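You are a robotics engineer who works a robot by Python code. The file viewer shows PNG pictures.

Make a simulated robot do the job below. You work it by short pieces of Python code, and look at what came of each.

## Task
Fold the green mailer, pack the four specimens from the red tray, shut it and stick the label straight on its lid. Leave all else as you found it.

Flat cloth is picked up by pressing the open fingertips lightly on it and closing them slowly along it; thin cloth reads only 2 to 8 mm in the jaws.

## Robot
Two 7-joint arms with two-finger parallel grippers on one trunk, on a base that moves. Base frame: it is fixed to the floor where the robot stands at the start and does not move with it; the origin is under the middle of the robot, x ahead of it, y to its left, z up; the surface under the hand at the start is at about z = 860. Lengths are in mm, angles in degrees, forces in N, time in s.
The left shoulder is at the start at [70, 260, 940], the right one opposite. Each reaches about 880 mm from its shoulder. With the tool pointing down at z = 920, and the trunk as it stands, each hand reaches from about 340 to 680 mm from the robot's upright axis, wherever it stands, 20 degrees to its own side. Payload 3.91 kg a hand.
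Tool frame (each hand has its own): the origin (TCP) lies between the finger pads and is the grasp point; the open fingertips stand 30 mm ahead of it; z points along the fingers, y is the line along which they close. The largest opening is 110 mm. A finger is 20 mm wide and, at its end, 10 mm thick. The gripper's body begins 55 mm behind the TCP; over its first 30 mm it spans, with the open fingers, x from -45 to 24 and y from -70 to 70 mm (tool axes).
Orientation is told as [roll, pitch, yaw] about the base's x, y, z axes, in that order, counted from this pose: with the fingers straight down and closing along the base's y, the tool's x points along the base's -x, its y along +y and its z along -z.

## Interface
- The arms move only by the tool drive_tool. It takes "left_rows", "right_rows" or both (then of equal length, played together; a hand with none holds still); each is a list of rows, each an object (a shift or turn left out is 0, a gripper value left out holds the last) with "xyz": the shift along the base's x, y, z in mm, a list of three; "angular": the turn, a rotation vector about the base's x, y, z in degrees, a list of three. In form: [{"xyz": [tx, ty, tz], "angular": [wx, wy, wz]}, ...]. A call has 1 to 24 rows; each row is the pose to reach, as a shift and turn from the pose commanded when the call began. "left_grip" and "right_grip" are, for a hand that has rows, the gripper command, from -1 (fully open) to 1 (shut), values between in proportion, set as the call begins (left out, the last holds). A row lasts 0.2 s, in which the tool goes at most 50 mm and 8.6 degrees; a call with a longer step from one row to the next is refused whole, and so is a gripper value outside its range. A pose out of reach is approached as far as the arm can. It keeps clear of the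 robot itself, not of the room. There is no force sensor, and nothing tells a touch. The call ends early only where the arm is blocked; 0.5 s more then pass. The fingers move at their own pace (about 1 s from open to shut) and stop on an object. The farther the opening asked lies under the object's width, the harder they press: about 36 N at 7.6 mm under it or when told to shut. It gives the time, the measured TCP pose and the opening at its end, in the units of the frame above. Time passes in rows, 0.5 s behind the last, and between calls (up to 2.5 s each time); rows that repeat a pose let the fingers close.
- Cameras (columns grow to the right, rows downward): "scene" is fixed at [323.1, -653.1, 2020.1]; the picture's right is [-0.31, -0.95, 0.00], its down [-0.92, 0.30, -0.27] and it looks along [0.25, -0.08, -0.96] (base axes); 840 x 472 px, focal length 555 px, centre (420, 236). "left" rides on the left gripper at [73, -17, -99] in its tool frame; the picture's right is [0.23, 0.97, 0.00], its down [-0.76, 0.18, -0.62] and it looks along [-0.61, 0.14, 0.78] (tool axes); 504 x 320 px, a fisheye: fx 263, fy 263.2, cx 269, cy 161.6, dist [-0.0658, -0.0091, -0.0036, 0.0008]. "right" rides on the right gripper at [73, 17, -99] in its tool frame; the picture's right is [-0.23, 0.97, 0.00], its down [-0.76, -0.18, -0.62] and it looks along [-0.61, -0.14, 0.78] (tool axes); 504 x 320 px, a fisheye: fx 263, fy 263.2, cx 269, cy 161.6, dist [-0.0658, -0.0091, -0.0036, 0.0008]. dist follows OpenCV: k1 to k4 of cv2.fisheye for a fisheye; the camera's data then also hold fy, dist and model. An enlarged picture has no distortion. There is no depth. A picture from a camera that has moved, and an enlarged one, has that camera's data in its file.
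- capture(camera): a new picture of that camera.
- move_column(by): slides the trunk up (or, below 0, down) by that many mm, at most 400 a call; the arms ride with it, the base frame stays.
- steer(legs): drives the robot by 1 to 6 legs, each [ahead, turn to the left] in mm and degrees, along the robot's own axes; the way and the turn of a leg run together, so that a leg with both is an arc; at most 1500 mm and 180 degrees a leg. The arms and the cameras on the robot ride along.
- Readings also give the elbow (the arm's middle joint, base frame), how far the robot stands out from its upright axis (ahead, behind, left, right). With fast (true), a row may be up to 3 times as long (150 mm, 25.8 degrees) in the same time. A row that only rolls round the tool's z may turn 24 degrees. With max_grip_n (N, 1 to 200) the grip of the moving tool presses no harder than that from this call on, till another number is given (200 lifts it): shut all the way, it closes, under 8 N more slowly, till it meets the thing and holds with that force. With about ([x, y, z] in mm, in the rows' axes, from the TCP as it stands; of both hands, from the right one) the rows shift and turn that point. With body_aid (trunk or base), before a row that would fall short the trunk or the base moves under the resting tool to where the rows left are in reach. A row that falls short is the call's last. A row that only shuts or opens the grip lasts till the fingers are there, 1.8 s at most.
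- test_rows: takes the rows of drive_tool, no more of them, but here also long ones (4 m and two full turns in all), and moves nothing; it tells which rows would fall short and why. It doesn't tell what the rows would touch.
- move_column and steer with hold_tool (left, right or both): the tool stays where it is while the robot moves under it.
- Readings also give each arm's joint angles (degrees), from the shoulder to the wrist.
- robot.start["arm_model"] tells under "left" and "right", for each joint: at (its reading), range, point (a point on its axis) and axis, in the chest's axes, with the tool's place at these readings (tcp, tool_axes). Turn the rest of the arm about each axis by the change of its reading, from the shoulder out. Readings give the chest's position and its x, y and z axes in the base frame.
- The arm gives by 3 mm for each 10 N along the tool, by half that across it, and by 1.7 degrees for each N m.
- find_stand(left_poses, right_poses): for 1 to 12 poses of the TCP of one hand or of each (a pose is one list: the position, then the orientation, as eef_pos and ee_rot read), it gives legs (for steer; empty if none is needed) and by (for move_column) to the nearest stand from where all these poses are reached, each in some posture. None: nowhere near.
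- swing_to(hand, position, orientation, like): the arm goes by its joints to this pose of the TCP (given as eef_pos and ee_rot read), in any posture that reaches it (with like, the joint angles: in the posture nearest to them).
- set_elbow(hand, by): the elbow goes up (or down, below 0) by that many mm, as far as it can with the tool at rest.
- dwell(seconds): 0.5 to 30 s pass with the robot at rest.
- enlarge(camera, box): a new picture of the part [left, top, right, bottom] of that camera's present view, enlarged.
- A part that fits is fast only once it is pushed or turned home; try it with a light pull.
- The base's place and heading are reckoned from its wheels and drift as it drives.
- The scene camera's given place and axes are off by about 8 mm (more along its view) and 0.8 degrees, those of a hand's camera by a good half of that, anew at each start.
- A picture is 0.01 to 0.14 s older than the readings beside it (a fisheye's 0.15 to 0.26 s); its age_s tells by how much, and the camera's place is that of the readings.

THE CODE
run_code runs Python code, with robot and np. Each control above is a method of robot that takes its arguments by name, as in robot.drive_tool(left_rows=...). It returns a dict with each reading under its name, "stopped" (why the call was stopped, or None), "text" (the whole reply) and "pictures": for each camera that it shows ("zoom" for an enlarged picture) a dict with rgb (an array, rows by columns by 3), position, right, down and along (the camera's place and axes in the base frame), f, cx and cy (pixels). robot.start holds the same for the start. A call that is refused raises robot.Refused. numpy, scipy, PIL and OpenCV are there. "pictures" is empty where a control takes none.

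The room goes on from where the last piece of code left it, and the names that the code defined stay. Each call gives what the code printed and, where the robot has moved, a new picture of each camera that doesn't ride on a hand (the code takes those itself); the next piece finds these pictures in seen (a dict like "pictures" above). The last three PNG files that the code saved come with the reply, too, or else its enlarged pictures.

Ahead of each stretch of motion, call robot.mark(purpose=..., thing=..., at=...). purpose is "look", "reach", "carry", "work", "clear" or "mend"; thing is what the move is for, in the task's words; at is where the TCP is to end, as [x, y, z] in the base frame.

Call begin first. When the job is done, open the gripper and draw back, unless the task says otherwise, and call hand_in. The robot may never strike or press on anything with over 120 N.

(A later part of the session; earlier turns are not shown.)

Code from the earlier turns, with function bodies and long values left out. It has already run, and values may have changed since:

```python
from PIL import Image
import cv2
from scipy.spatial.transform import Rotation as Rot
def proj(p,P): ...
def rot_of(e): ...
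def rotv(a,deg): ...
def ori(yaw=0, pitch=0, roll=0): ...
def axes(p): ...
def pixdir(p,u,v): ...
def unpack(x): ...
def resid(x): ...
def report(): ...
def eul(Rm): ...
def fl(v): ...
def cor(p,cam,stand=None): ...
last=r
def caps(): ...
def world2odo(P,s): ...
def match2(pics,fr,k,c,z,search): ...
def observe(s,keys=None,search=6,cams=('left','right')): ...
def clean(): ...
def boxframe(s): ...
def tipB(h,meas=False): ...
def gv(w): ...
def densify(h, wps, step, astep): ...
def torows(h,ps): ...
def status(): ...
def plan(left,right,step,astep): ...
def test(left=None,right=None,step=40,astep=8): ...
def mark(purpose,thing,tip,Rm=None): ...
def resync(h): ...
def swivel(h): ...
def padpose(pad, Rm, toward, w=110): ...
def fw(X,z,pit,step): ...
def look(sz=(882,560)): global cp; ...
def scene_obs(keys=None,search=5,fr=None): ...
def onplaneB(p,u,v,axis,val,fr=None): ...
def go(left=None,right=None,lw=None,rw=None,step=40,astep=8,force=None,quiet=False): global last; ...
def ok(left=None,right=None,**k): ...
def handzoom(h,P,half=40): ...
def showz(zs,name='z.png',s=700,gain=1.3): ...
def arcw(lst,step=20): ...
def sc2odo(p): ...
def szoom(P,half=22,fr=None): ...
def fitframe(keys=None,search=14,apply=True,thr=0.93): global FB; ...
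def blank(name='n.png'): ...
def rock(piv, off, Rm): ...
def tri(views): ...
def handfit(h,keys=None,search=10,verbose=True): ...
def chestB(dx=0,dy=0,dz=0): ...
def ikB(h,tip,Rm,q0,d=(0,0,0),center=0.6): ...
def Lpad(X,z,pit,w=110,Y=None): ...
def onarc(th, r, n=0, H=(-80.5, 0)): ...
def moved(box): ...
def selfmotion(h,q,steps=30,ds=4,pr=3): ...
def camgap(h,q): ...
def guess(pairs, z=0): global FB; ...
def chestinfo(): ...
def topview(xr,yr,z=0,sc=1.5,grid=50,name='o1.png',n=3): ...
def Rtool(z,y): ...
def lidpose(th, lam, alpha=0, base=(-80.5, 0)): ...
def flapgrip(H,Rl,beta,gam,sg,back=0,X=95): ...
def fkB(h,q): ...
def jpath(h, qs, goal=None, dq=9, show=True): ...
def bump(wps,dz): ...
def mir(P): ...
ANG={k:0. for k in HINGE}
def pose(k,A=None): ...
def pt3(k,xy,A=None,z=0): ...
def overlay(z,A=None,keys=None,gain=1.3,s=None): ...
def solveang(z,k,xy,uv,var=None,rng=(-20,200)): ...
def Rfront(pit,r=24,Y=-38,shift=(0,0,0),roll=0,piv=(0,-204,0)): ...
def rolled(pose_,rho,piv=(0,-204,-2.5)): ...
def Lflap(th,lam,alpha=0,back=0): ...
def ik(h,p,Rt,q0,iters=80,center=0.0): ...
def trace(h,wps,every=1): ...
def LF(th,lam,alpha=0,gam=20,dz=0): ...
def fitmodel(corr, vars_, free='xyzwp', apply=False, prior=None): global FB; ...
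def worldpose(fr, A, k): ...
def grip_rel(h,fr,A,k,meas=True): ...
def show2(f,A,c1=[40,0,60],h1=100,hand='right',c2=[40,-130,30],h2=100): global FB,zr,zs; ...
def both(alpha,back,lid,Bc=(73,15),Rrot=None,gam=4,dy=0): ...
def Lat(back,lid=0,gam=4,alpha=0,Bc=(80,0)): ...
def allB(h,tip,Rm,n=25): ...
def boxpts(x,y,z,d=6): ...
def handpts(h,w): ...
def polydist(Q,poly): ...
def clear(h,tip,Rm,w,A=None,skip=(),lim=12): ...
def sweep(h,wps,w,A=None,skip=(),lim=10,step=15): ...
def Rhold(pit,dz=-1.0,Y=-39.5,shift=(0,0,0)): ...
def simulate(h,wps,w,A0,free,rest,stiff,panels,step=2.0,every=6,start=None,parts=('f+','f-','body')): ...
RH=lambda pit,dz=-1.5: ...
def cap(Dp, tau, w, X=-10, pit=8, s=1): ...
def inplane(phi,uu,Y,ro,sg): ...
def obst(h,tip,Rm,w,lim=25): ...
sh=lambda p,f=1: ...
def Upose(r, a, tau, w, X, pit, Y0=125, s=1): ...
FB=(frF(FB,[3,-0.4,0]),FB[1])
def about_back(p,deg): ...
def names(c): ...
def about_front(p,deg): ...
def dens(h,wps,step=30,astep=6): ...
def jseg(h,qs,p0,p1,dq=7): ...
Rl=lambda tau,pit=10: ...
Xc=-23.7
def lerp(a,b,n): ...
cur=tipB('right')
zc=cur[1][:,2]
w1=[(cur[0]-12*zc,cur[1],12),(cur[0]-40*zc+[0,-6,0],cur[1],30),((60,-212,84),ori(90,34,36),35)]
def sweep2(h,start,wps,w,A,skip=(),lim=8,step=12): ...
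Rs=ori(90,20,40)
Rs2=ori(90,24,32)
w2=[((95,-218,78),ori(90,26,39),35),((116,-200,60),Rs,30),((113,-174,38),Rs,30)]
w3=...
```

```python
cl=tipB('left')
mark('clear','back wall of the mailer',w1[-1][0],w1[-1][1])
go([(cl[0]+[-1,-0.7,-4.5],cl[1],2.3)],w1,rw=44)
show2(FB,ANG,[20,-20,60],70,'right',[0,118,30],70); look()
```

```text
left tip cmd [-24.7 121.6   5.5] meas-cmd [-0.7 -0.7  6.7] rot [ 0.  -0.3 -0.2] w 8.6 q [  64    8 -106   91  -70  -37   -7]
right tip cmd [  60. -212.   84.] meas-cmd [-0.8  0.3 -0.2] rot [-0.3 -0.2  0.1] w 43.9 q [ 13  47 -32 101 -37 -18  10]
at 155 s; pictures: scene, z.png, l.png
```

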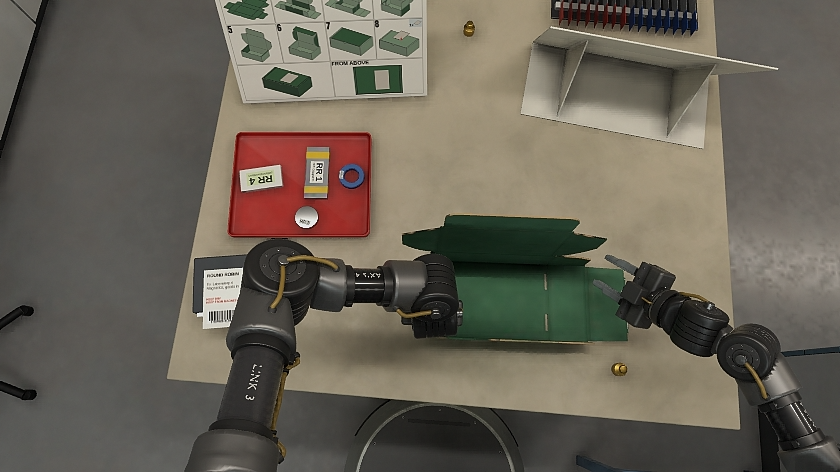

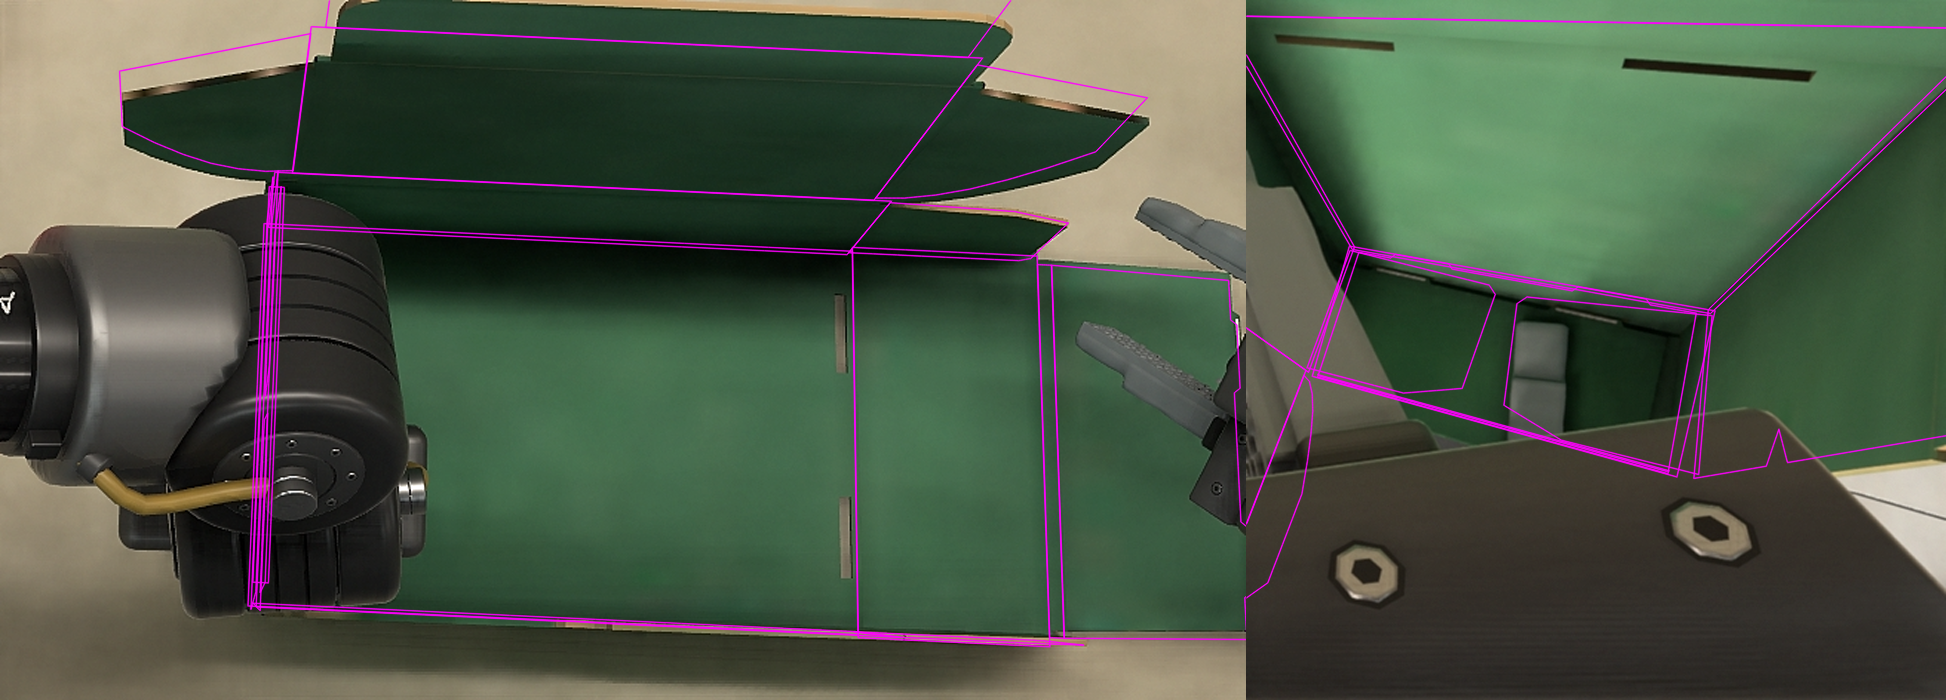

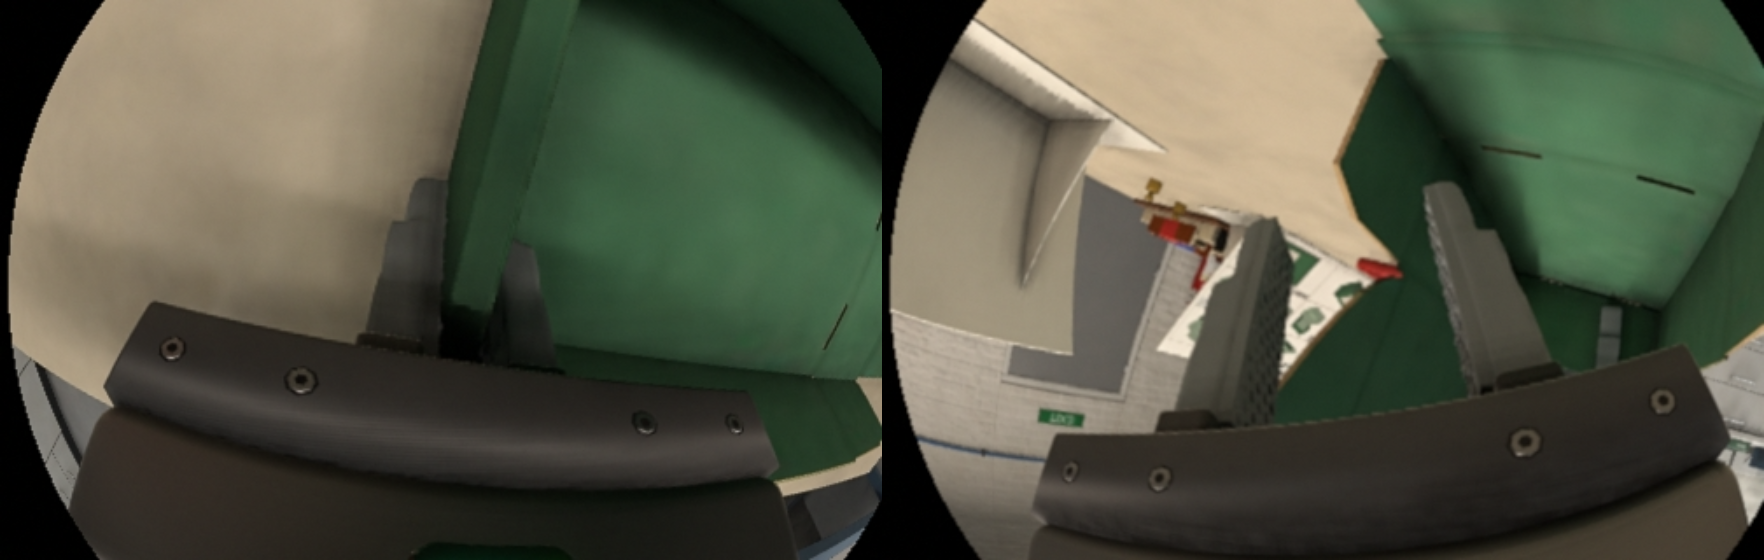

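```python
z1=handzoom('right',[0,118,8],32); z2=szoom([-75,115,70],14); z3=szoom([78,120,70],14)
showz([z1],'z.png',900,2.6); showz([z2,z3],'s.png',450,1.8)
```

```text
at 155 s; pictures: z.png, s.png
```

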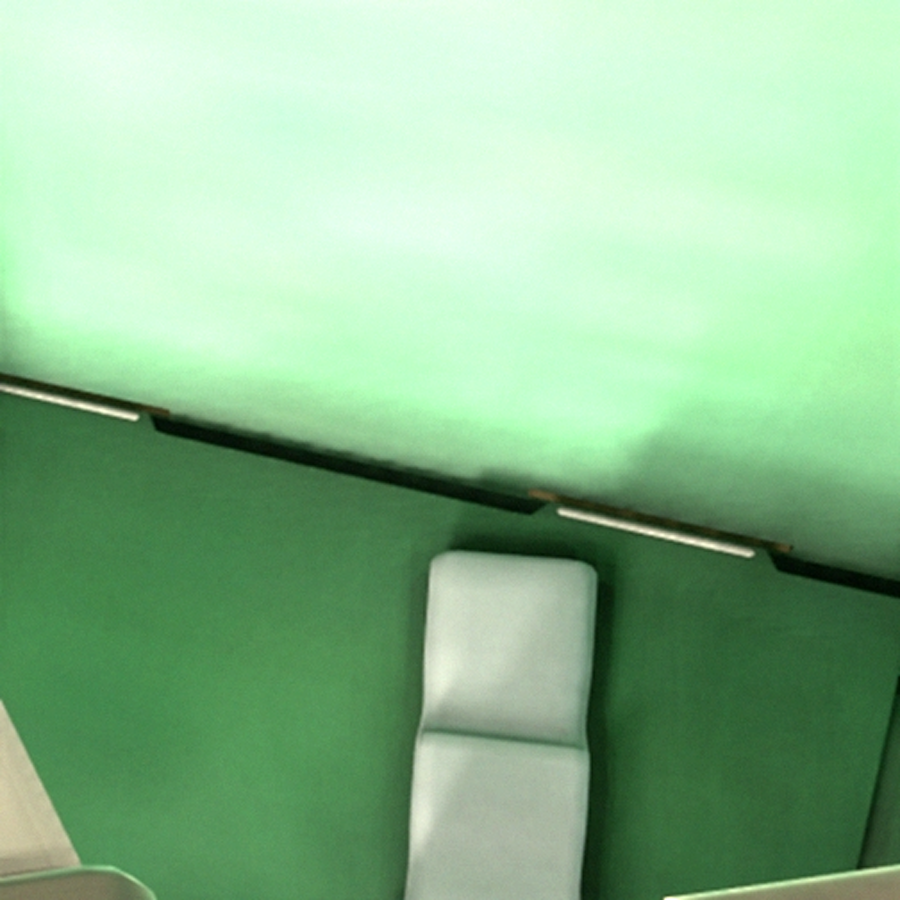

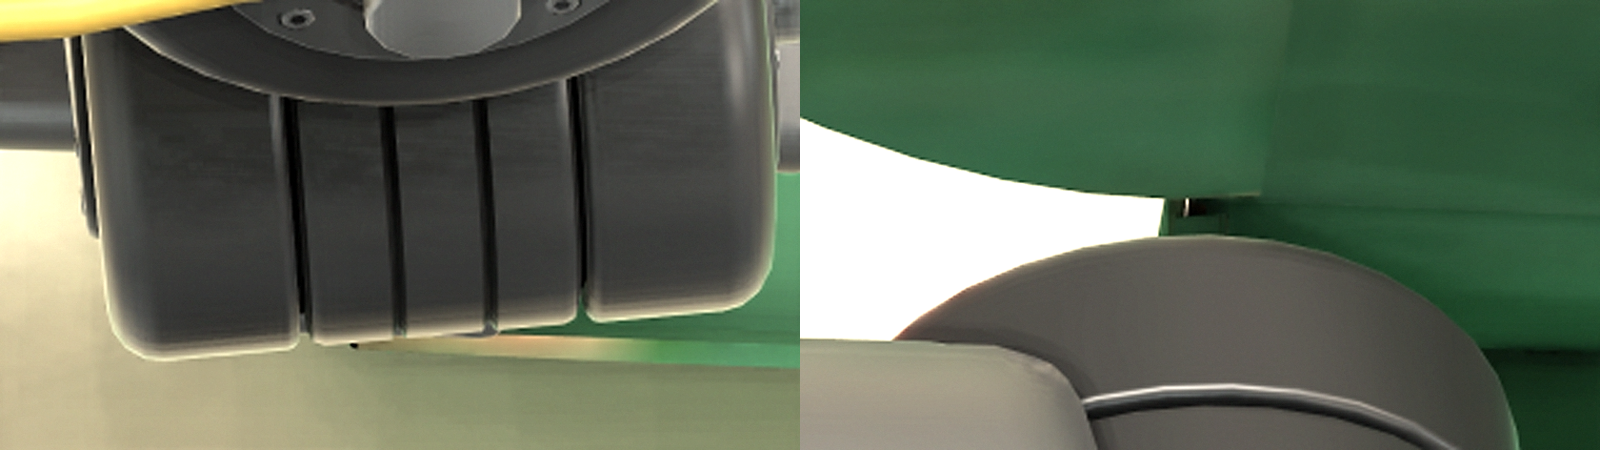

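```python
cl=tipB('left')
Pa=((-19.5,121.3,-4),Rl(0,17))
mark('work','left inner wall of the mailer (its top down)',Pa[0],Pa[1])
go([(cl[0],cl[1])]+lerp(cl,Pa,4),lw=0,force=10)
z1=handzoom('right',[0,118,8],32); showz([z1],'z.png',800,2.2)
```

```text
left tip cmd [-19.5 121.3  -4. ] meas-cmd [-1.2 -0.6  7.5] rot [-0.   1.1 -0. ] w 9.3 q [  62    8 -108   92  -67  -44   -6]
right tip cmd [  60. -212.   84.] meas-cmd [-0.4  0.5 -0. ] rot [-0.4 -0.3  0.1] w 43.9 q [ 13  47 -32 101 -37 -18  10]
at 157 s; pictures: scene, z.png
```

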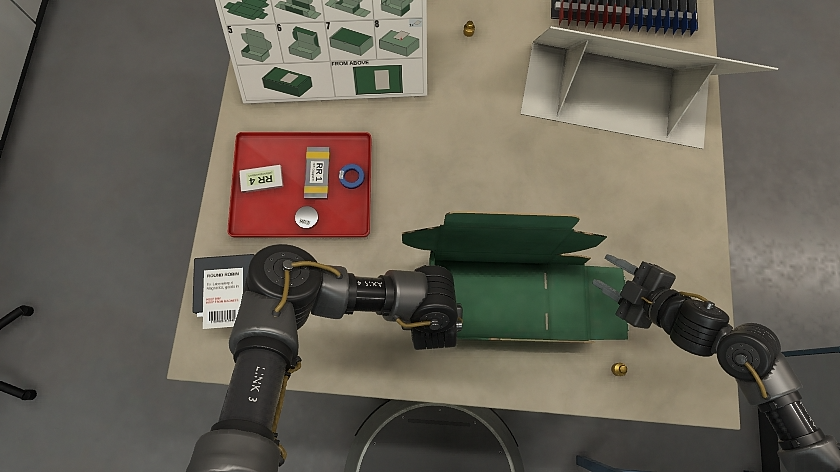

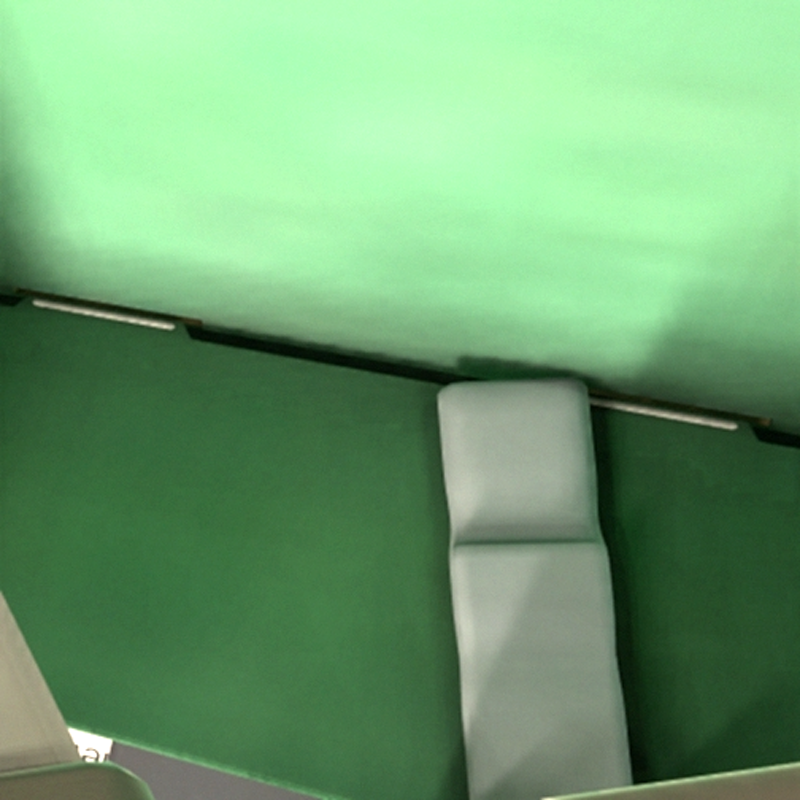

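```python
fitframe(['s3','ir_b','ir_f','s4'],apply=True,thr=0.85); FB_flat=FB
ANG.update(back=89)
show2(FB,ANG,[-70,-100,50],36,'right',[-85,-120,40],75)
status()
```

```text
shift [ 2.1 -1.8] turn 0.74 ['s3', 'ir_b', 'ir_f', 's4'] res 0.41
left tip cmd [-20.  123.4  -4. ] meas-cmd [-1.2 -0.6  7.5] rot [-0.   1.1 -0. ] w 9.3 q [  62    8 -108   92  -67  -44   -6]
right tip cmd [  55.2 -210.9   84. ] meas-cmd [-0.4  0.5 -0. ] rot [-0.4 -0.3  0.1] w 43.9 q [ 13  47 -32 101 -37 -18  10]
at 158 s; pictures: z.png
```

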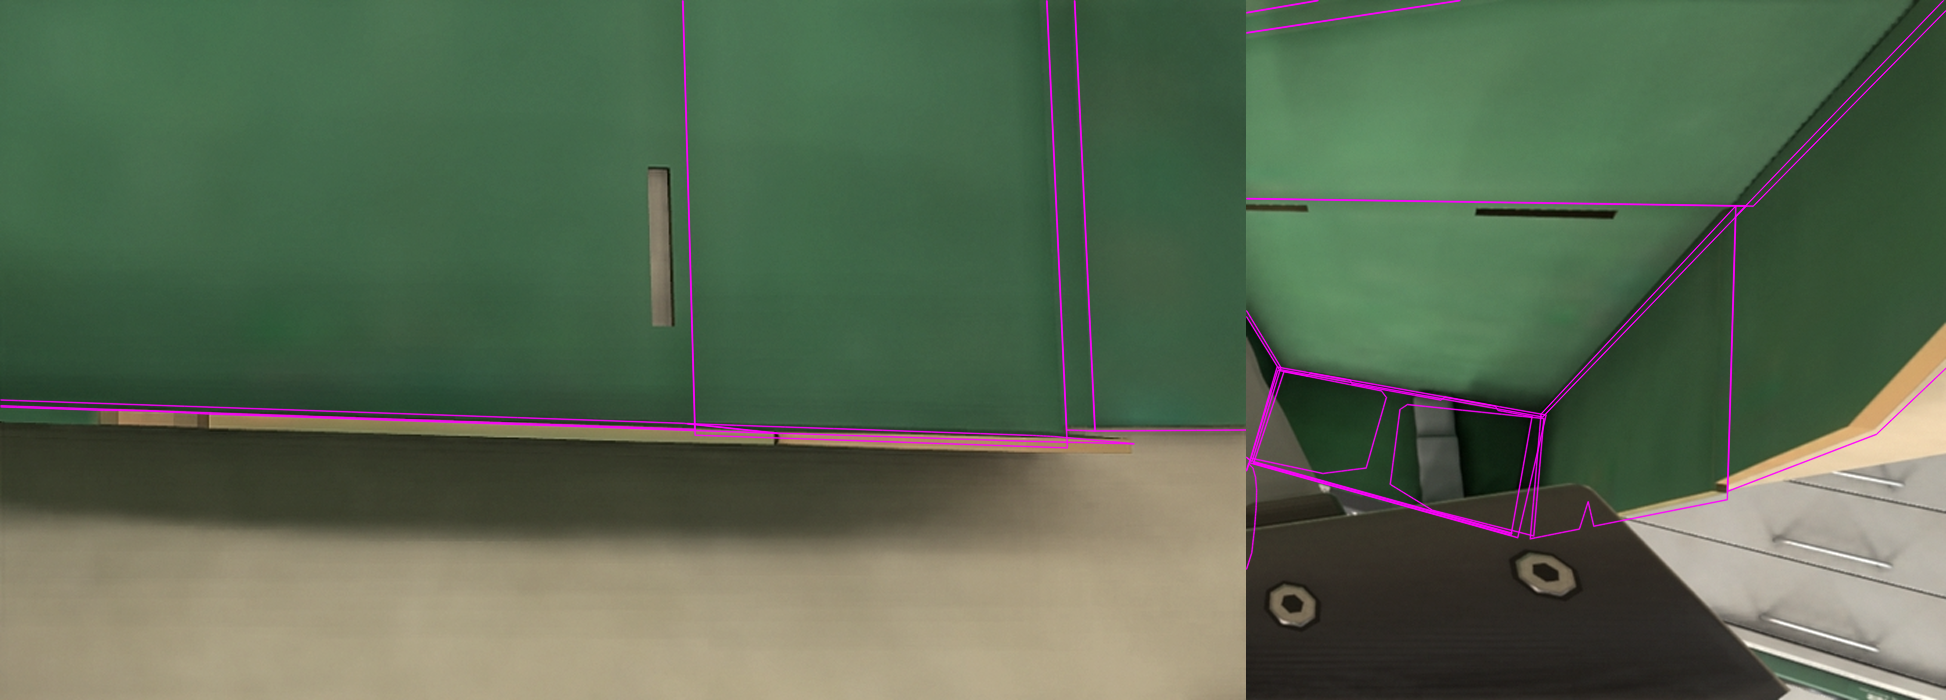

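```python
def handlines(z,h,s=900,gain=1.8):
    im=np.clip(z['rgb']*gain,0,255).astype(np.uint8); f=s/im.shape[0]; im=cv2.resize(im,None,fx=f,fy=f,interpolation=cv2.INTER_CUBIC)
    p=np.array(last[h+'_eef_pos']); Rm=rot_of(last[h+'_ee_rot']); w=last[h+'_width']
    def seg(a,b,c):
        uv=proj(z,np.array([p+Rm@a,p+Rm@b]))*f; cv2.line(im,tuple(uv[0].astype(int)),tuple(uv[1].astype(int)),c,1,cv2.LINE_AA)
    for pts,c in (([(-24,-60,-55),(24,-60,-55),(24,60,-55),(-24,60,-55)],(255,0,255)),([(-45,-22,-55),(-24,-22,-55),(-24,22,-55),(-45,22,-55)],(0,255,255)),([(-10,w/2,30),(10,w/2,30),(10,w/2,-55),(-10,w/2,-55)],(255,255,0)),([(-10,-w/2,30),(10,-w/2,30),(10,-w/2,-55),(-10,-w/2,-55)],(255,255,0))):
        for a,b in zip(pts,pts[1:]+pts[:1]): seg(np.array(a,float),np.array(b,float),c)
    return im
m,Rm=tipB('right',True); c=m-75*Rm[:,2]
a=handlines(szoom(c,26),'right',700); zl=handzoom('left',c,35)
Image.fromarray(np.hstack([a]+([handlines(zl,'right',700)] if zl is not None else []))).save('z.png')
```

```text
at 158 s; pictures: z.png
```

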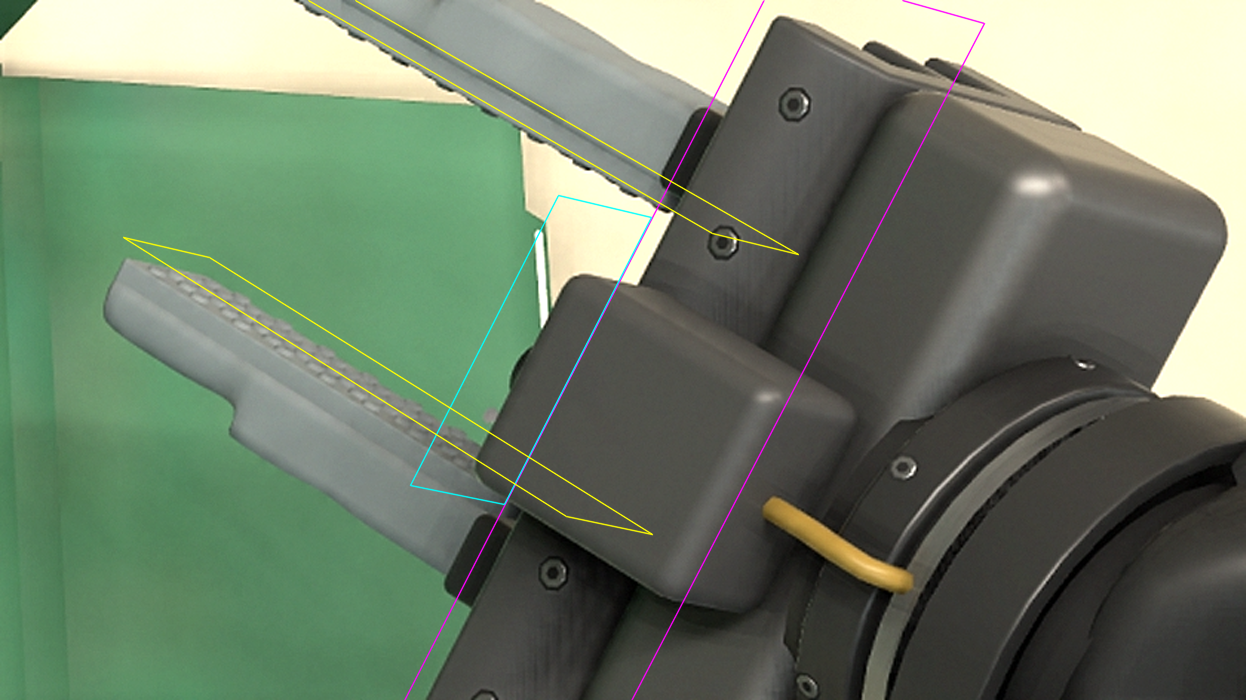

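```python
cl=tipB('left')
go(lerp(cl,(cl[0]+[0.5,-0.3,-7],rotv([0,1,0],-1.5)@cl[1]),3))
z1=handzoom('right',[0,118,8],32); showz([z1],'z.png',800,2.2)
```

```text
left tip cmd [-19.5 123.1 -11. ] meas-cmd [-1.3 -0.5 14.3] rot [-0.1  2.1 -0.2] w 9.3 q [  62    8 -108   91  -67  -44   -6]
right tip cmd [  55.2 -210.9   84. ] meas-cmd [-2.8  0.2  1. ] rot [-0.3 -0.3  0.2] w 43.9 q [ 13  47 -32 101 -37 -18  10]
at 158 s; pictures: scene, z.png
```

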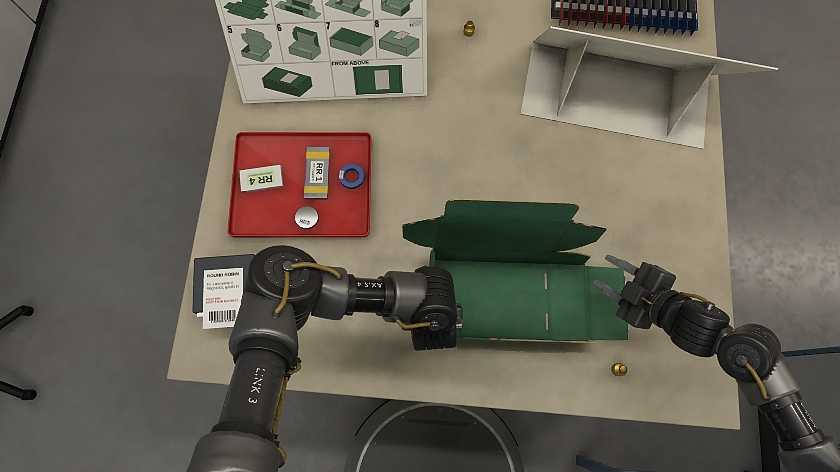

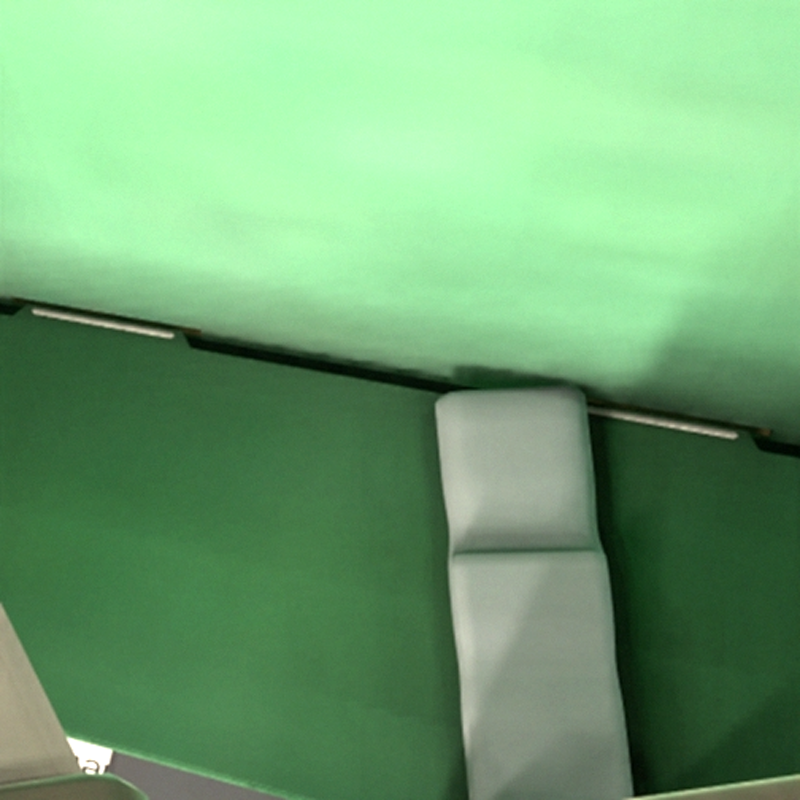

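```python
cl=tipB('left')
Pb=((-20.5,122.0,4.0),rotv([0,1,0],2.5)@cl[1])
mark('work','left inner wall of the mailer (check that it holds)',Pb[0],Pb[1])
go(lerp(cl,Pb,2),lw=15,force=200)
z1=handzoom('right',[0,118,8],32); z2=handzoom('left',[20,118,30],90); showz([z1,z2],'z.png',800,2.0)
```

```text
left tip cmd [-20.5 122.    4. ] meas-cmd [ 0.3 -1.   1.2] rot [-0.2 -0.2  0. ] w 15.4 q [  62    8 -108   92  -67  -44   -5]
right tip cmd [  55.2 -210.9   84. ] meas-cmd [0.8 0.  1. ] rot [-0.3 -0.2  0.2] w 43.9 q [ 14  48 -32 101 -37 -18  10]
at 160 s; pictures: scene, z.png
```

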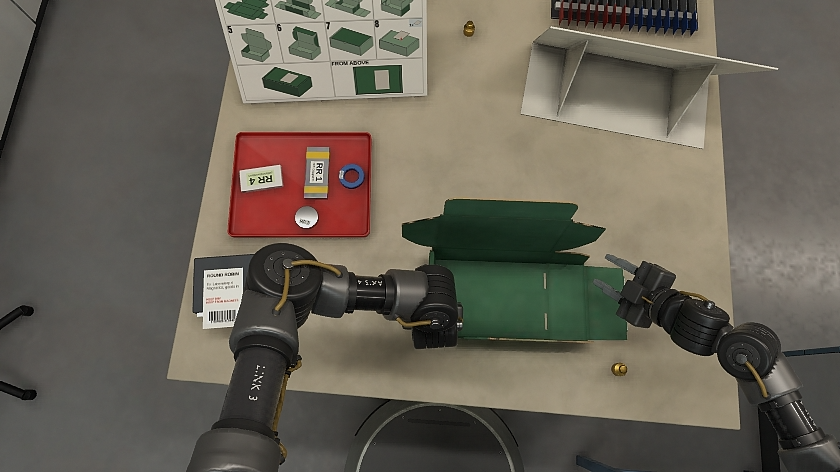

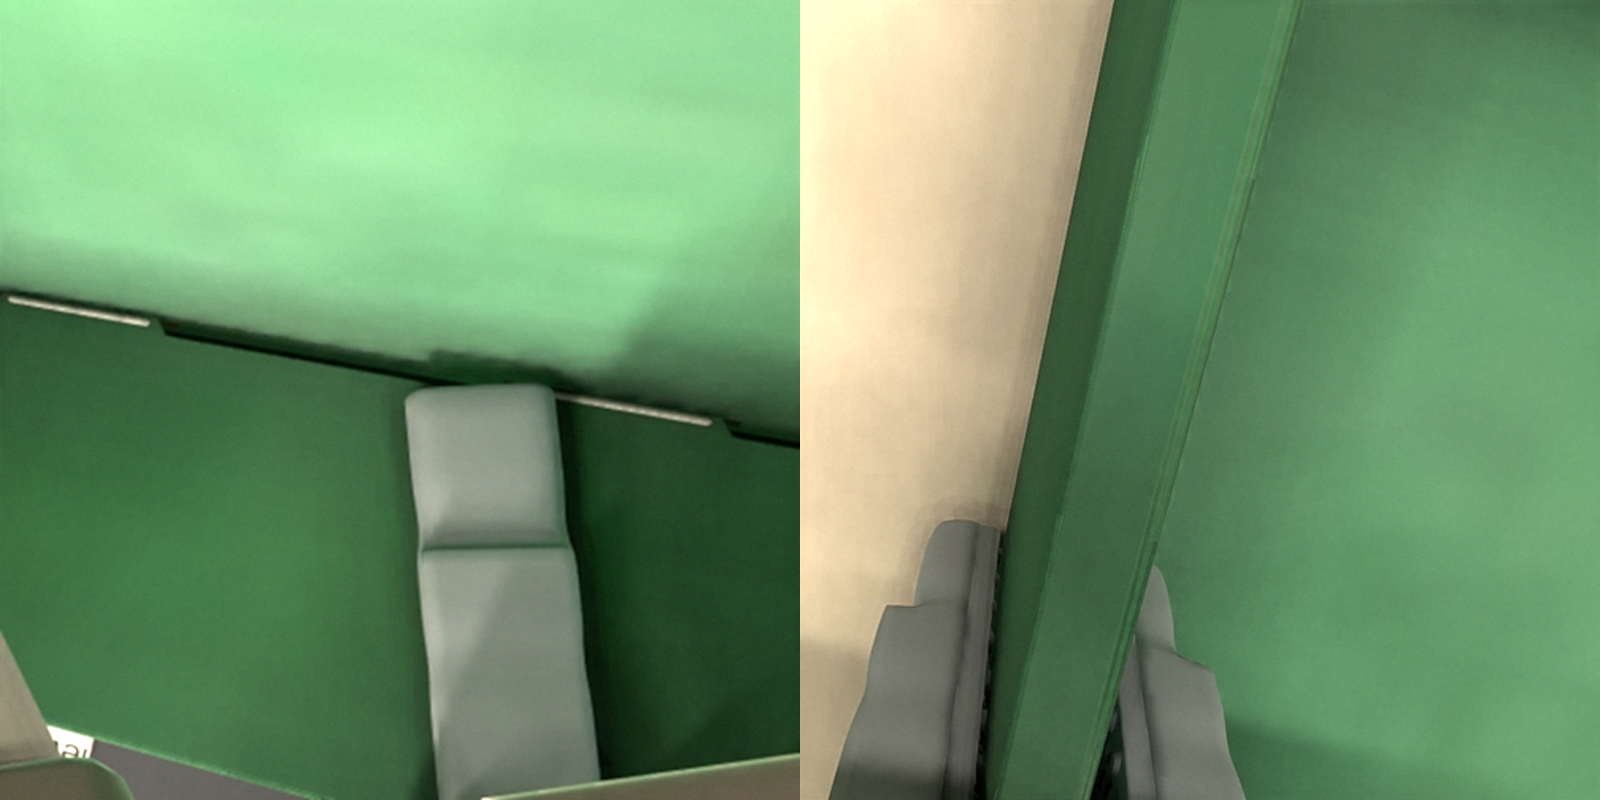

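```python
cl=tipB('left'); print(cl[1].round(3))
Rp=lambda p: rotv([0,1,0],-(p-16))@cl[1]
Lp=[((-20.3,122.8,0),Rp(17)),((-19.8,123,-2),Rp(19)),((-18.5,123,-1.5),Rp(21.5)),((-17,123,-0.5),Rp(24)),((-16.3,123,-2),Rp(25)),((-16.3,123,-4),Rp(25))]
if ok(Lp):
    mark('mend','left inner wall of the mailer (its top down)',Lp[-1][0],Lp[-1][1])
    go(Lp,lw=0,force=10)
    z1=handzoom('right',[0,118,8],32); z2=handzoom('left',[20,118,30],90); showz([z1,z2],'z.png',800,2.0)
```

```text
[[ 0.961  0.008  0.276]
 [ 0.008 -1.     0.002]
 [ 0.276 -0.    -0.961]]
6 rows; every row is in reach
left tip cmd [-16.3 123.   -4. ] meas-cmd [-2.1 -0.2 12.7] rot [-0.4  2.1 -0. ] w 10.0 q [  61    8 -109   94  -67  -53   -3]
right tip cmd [  55.2 -210.9   84. ] meas-cmd [-1.6  1.2  0.5] rot [-0.3 -0.3  0.2] w 43.9 q [ 13  47 -32 101 -37 -18  10]
at 161 s; pictures: scene, z.png
```

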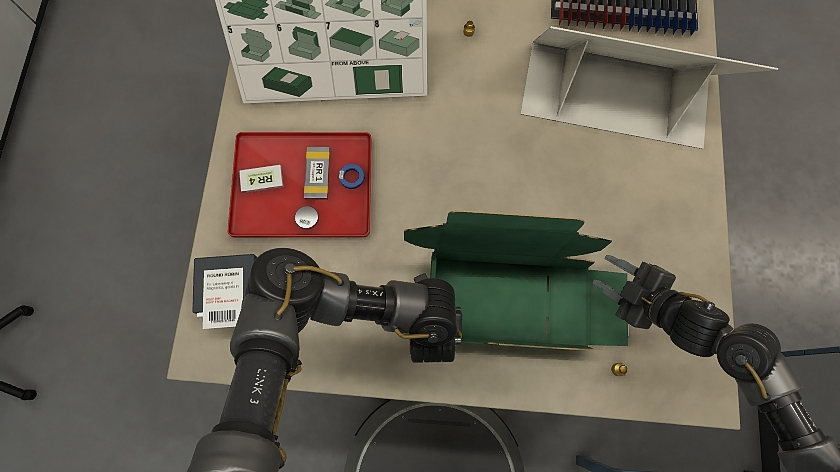

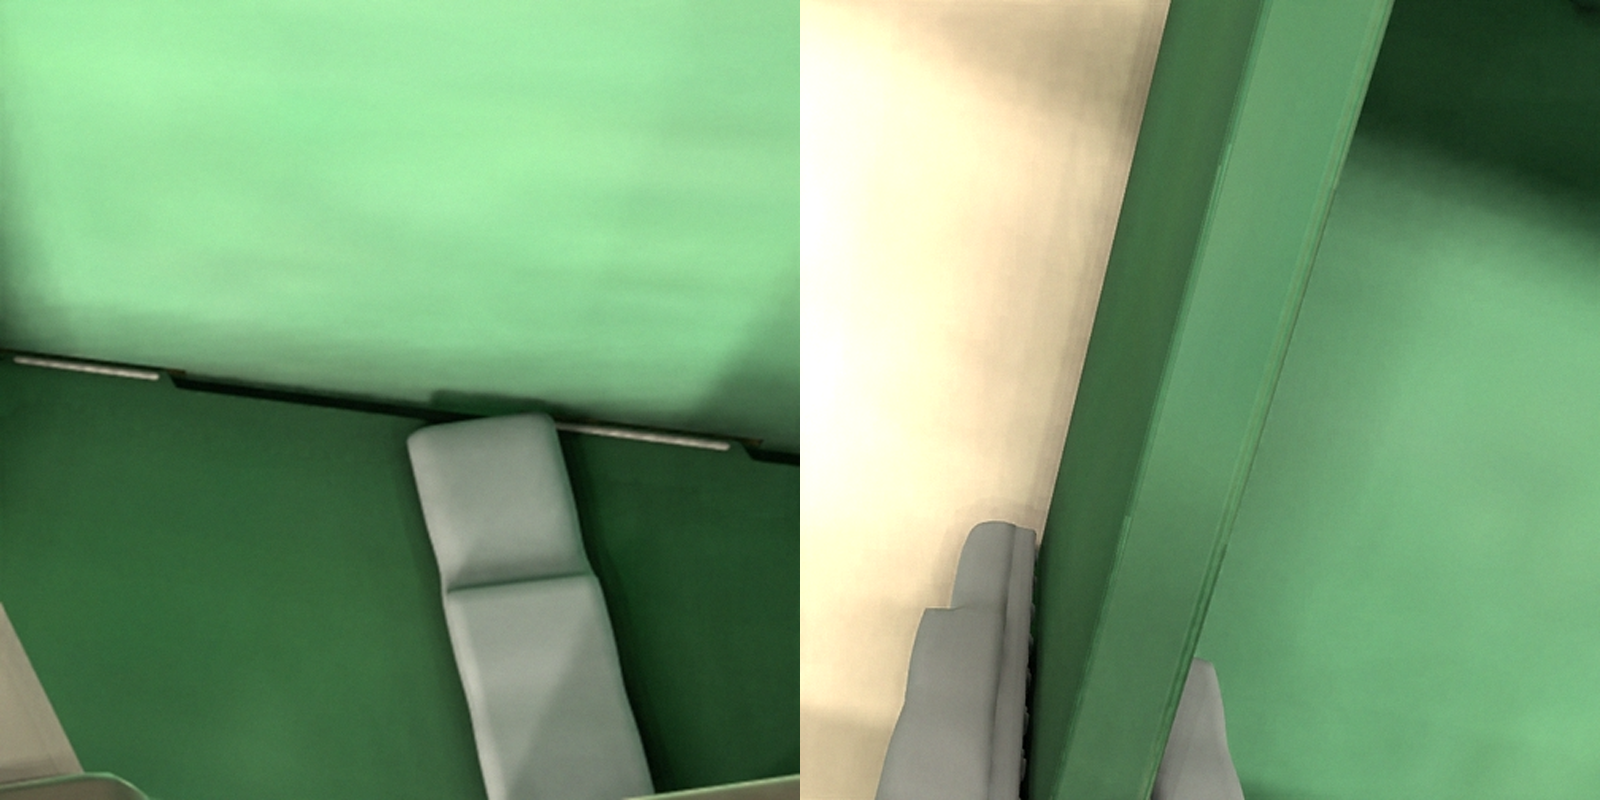

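```python
cl=tipB('left')
Pl=((-19.0,123.3,-3.5),Rp(19.5))
mark('mend','left wall of the mailer (set the box level)',Pl[0],Pl[1])
cur=tipB('right')
go(lerp(cl,Pl,3),[((95,-218,78),ori(90,26,39),20)],lw=0,rw=0,force=200)
fitframe(['s3','ir_b','ir_f','s4'],apply=True,thr=0.85); FB_flat=FB
ANG.update(back=84,front=84)
show2(FB,ANG,[20,-70,60],60,'right',[60,-150,30],110); status()
```

```text
left tip cmd [-19.  123.3  -3.5] meas-cmd [ 0.6 -1.6 16.6] rot [-0.5  2.2 -0.4] w 9.1 q [  60    8 -110   96  -68  -58   -1]
right tip cmd [  95. -218.   78.] meas-cmd [-0.9  0.9 -0.2] rot [ 0.2 -0.2  0.2] w 0.0 q [ 26  44 -35  84 -50  -6   9]
shift [-0.1 -4.5] turn -2.61 ['ir_b', 'ir_f', 's4'] res 4.57
left tip cmd [-24.7 126.8  -3.5] meas-cmd [ 0.7 -1.6 16.6] rot [-0.6  2.2 -0.4] w 9.1 q [  60    8 -110   96  -68  -58   -1]
right tip cmd [ 104.8 -208.9   78. ] meas-cmd [-0.9  0.9 -0.2] rot [ 0.2 -0.2  0.2] w 0.0 q [ 26  44 -35  84 -50  -6   9]
at 162 s; pictures: scene, z.png
```

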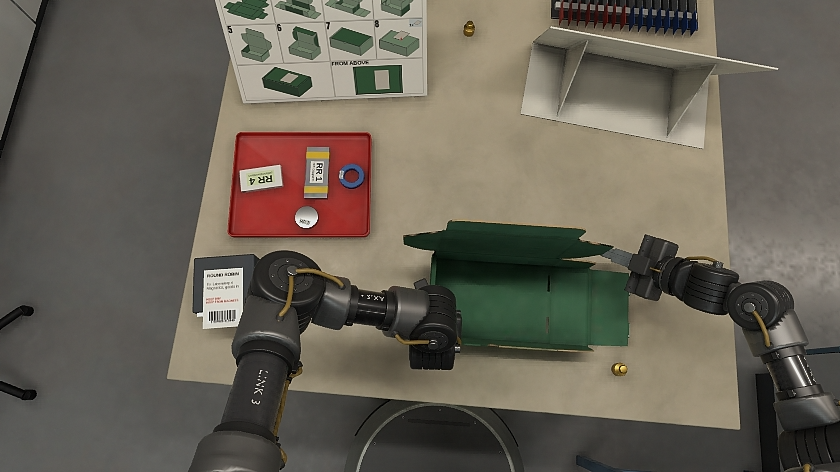

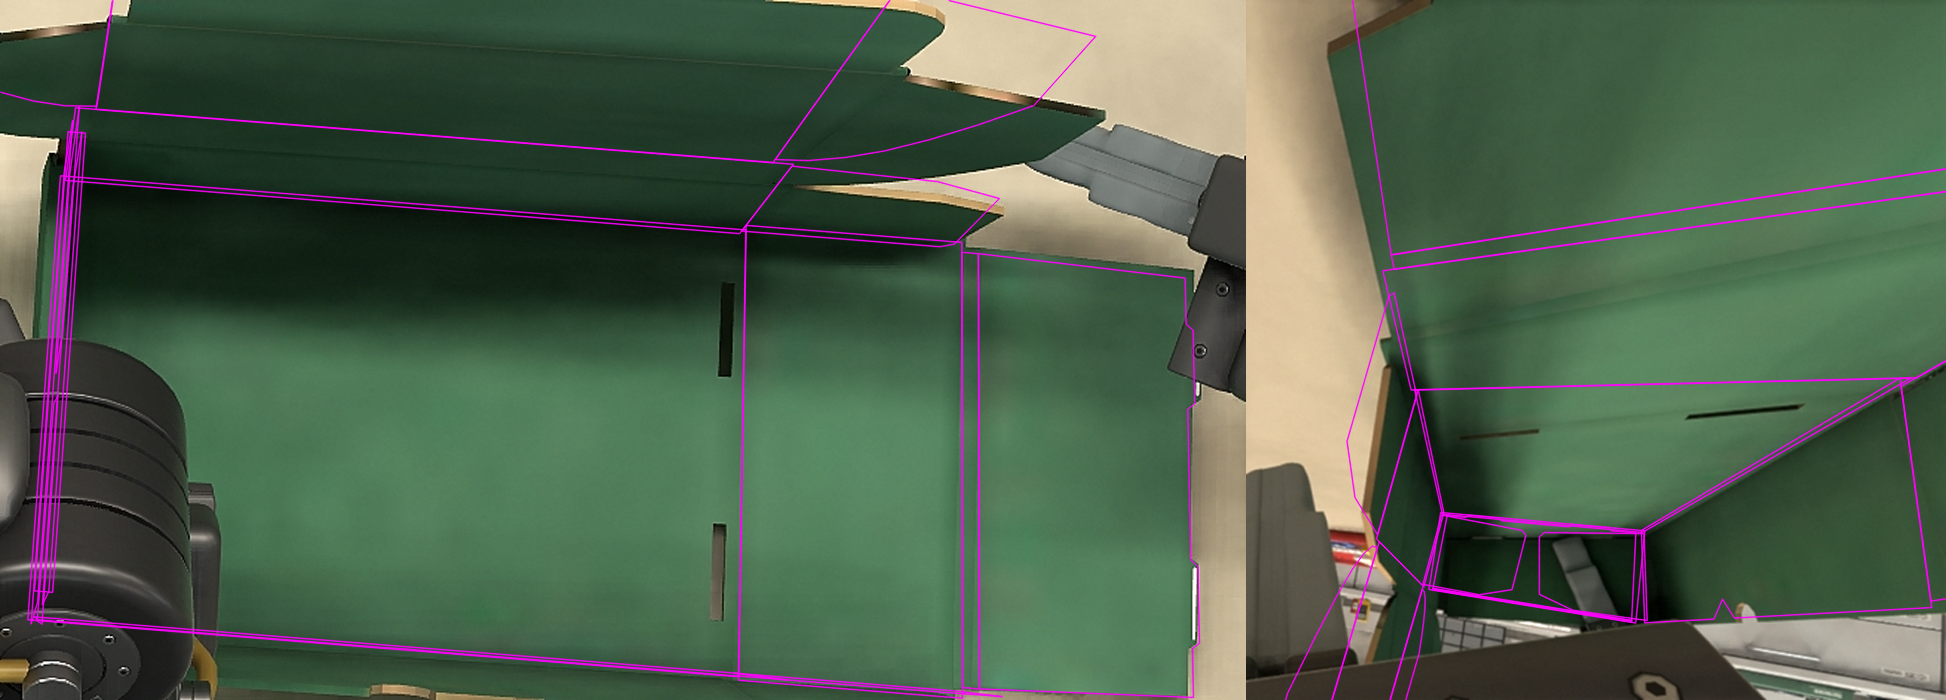

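```python
R2_=rotv([0,0,1],-2.61); Rprev=FB[1]@R2_.T; FB=(FB[0]-Rprev@np.array([-0.1,-4.5,0]),Rprev); FB_flat=FB
c_=tipB('left'); print(c_[0].round(1),c_[1].round(3))
Pl=((-19.5,123.0,-2.5),rotv([0,0,1],0.45)@ori(180,19.5,0))
print(np.degrees(Rot.from_matrix(Pl[1]@c_[1].T).as_rotvec()).round(1))
mark('mend','left wall of the mailer (set the box level)',Pl[0],Pl[1])
mid=lerp(c_,Pl,2)[0]
go([(mid[0]+[0,0,4],mid[1]),(Pl[0]+[0,0,1],Pl[1]),Pl])
fitframe(['s3','ir_b','ir_f','s4'],apply=False,thr=0.85)
show2(FB,ANG,[20,-70,60],60,'right',[60,-150,30],110)
```

```text
[-19.  123.3  -3.5] [[ 0.879  0.008  0.477]
 [ 0.008 -1.     0.002]
 [ 0.477  0.002 -0.879]]
[ 0.  9. -0.]
Traceback (most recent call last):
  File "code139", line 7, in <module>
    go([(mid[0]+[0,0,4],mid[1]),(Pl[0]+[0,0,1],Pl[1]),Pl])
                                 ~~~~~^~~~~~~~
TypeError: can only concatenate tuple (not "list") to tuple
at 162 s; pictures: none, as the robot has not moved
```

```python
Pl=(np.array(Pl[0]),Pl[1])
go([(mid[0]+[0,0,4],mid[1]),(Pl[0]+[0,0,1],Pl[1]),Pl])
fitframe(['s3','ir_b','ir_f','s4'],apply=False,thr=0.85)
show2(FB,ANG,[20,-70,60],60,'right',[60,-150,30],110)
```

```text
left tip cmd [-19.5 123.   -2.5] meas-cmd [ 0.3 -0.9  7.3] rot [-0.2  0.6 -0.3] w 9.0 q [  61    8 -108   93  -67  -48   -5]
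right tip cmd [  95.1 -218.    78. ] meas-cmd [-0.2 -0.2 -0.6] rot [-0.2 -0.1 -0. ] w 0.0 q [ 27  44 -35  84 -50  -7  10]
shift [-3.4 -1. ] turn -1.5 ['s3', 'ir_b', 'ir_f', 's4'] res 0.54
at 163 s; pictures: scene, z.png
```

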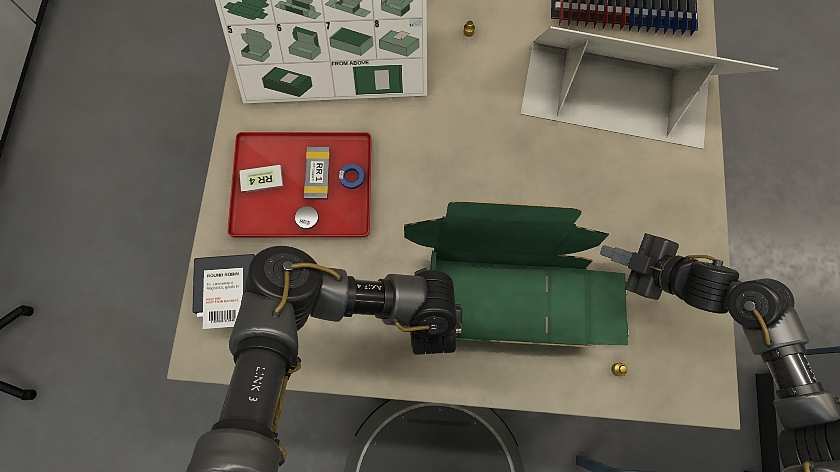

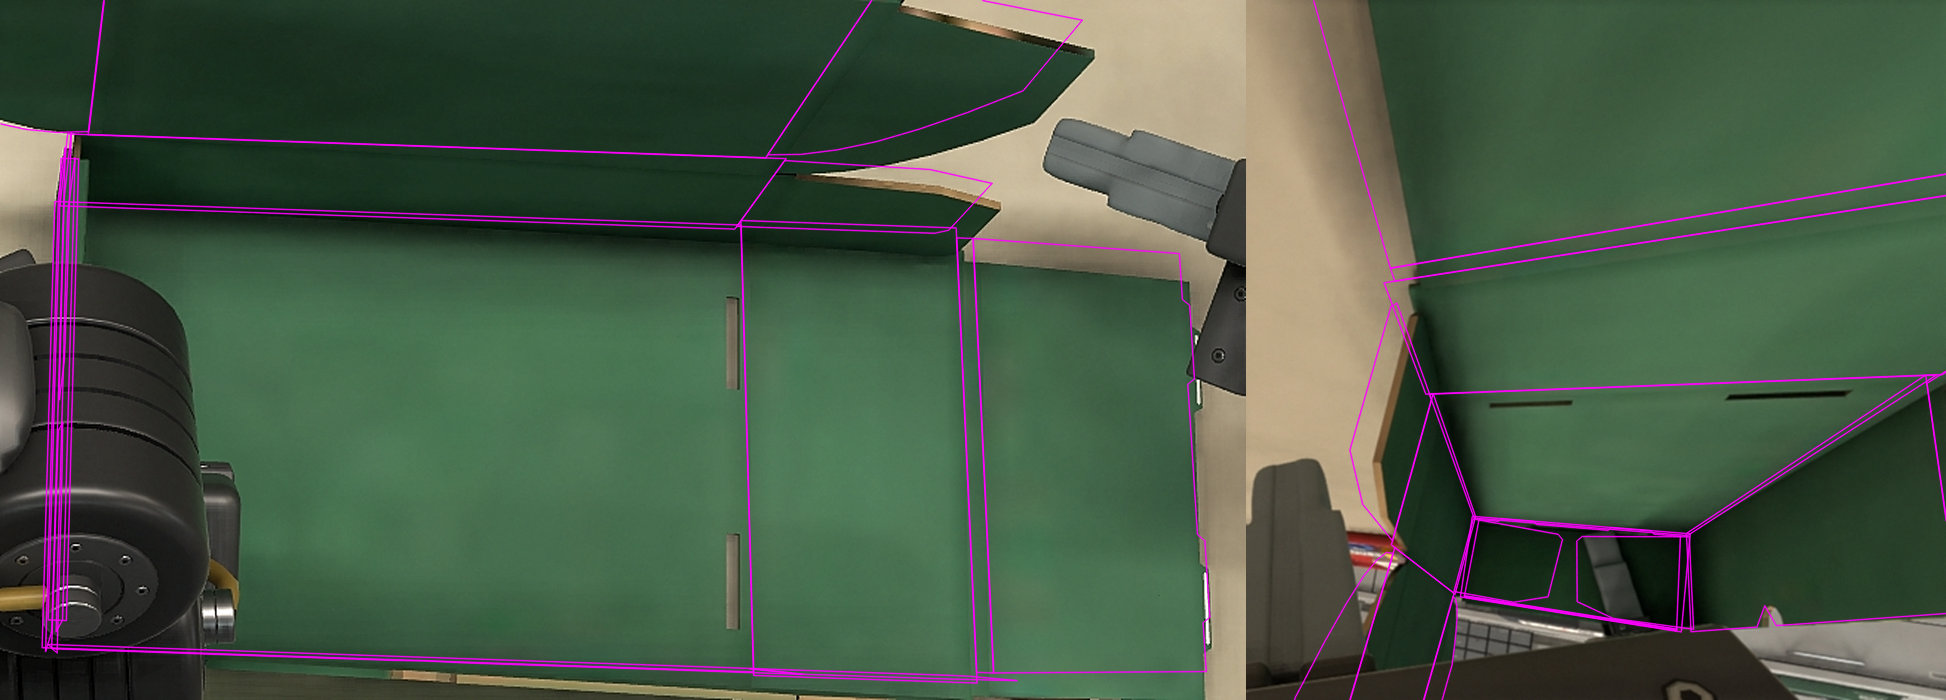

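```python
fitframe(['s3','ir_b','ir_f','s4'],apply=True,thr=0.85); FB_flat=FB
z1=handzoom('right',[0,118,8],32); showz([z1],'s.png',700,2.2)
show2(FB,ANG,[-20,-70,60],60,'right',[0,-100,30],130); status()
```

```text
shift [-3.4 -1. ] turn -1.5 ['s3', 'ir_b', 'ir_f', 's4'] res 0.54
left tip cmd [-19.3 123.5  -2.5] meas-cmd [ 0.3 -0.9  7.3] rot [-0.2  0.6 -0.3] w 9.0 q [  61    8 -108   93  -67  -48   -5]
right tip cmd [ 104.1 -214.3   78. ] meas-cmd [-0.2 -0.2 -0.6] rot [-0.2 -0.1 -0. ] w 0.0 q [ 27  44 -35  84 -50  -7  10]
at 163 s; pictures: s.png, z.png
```

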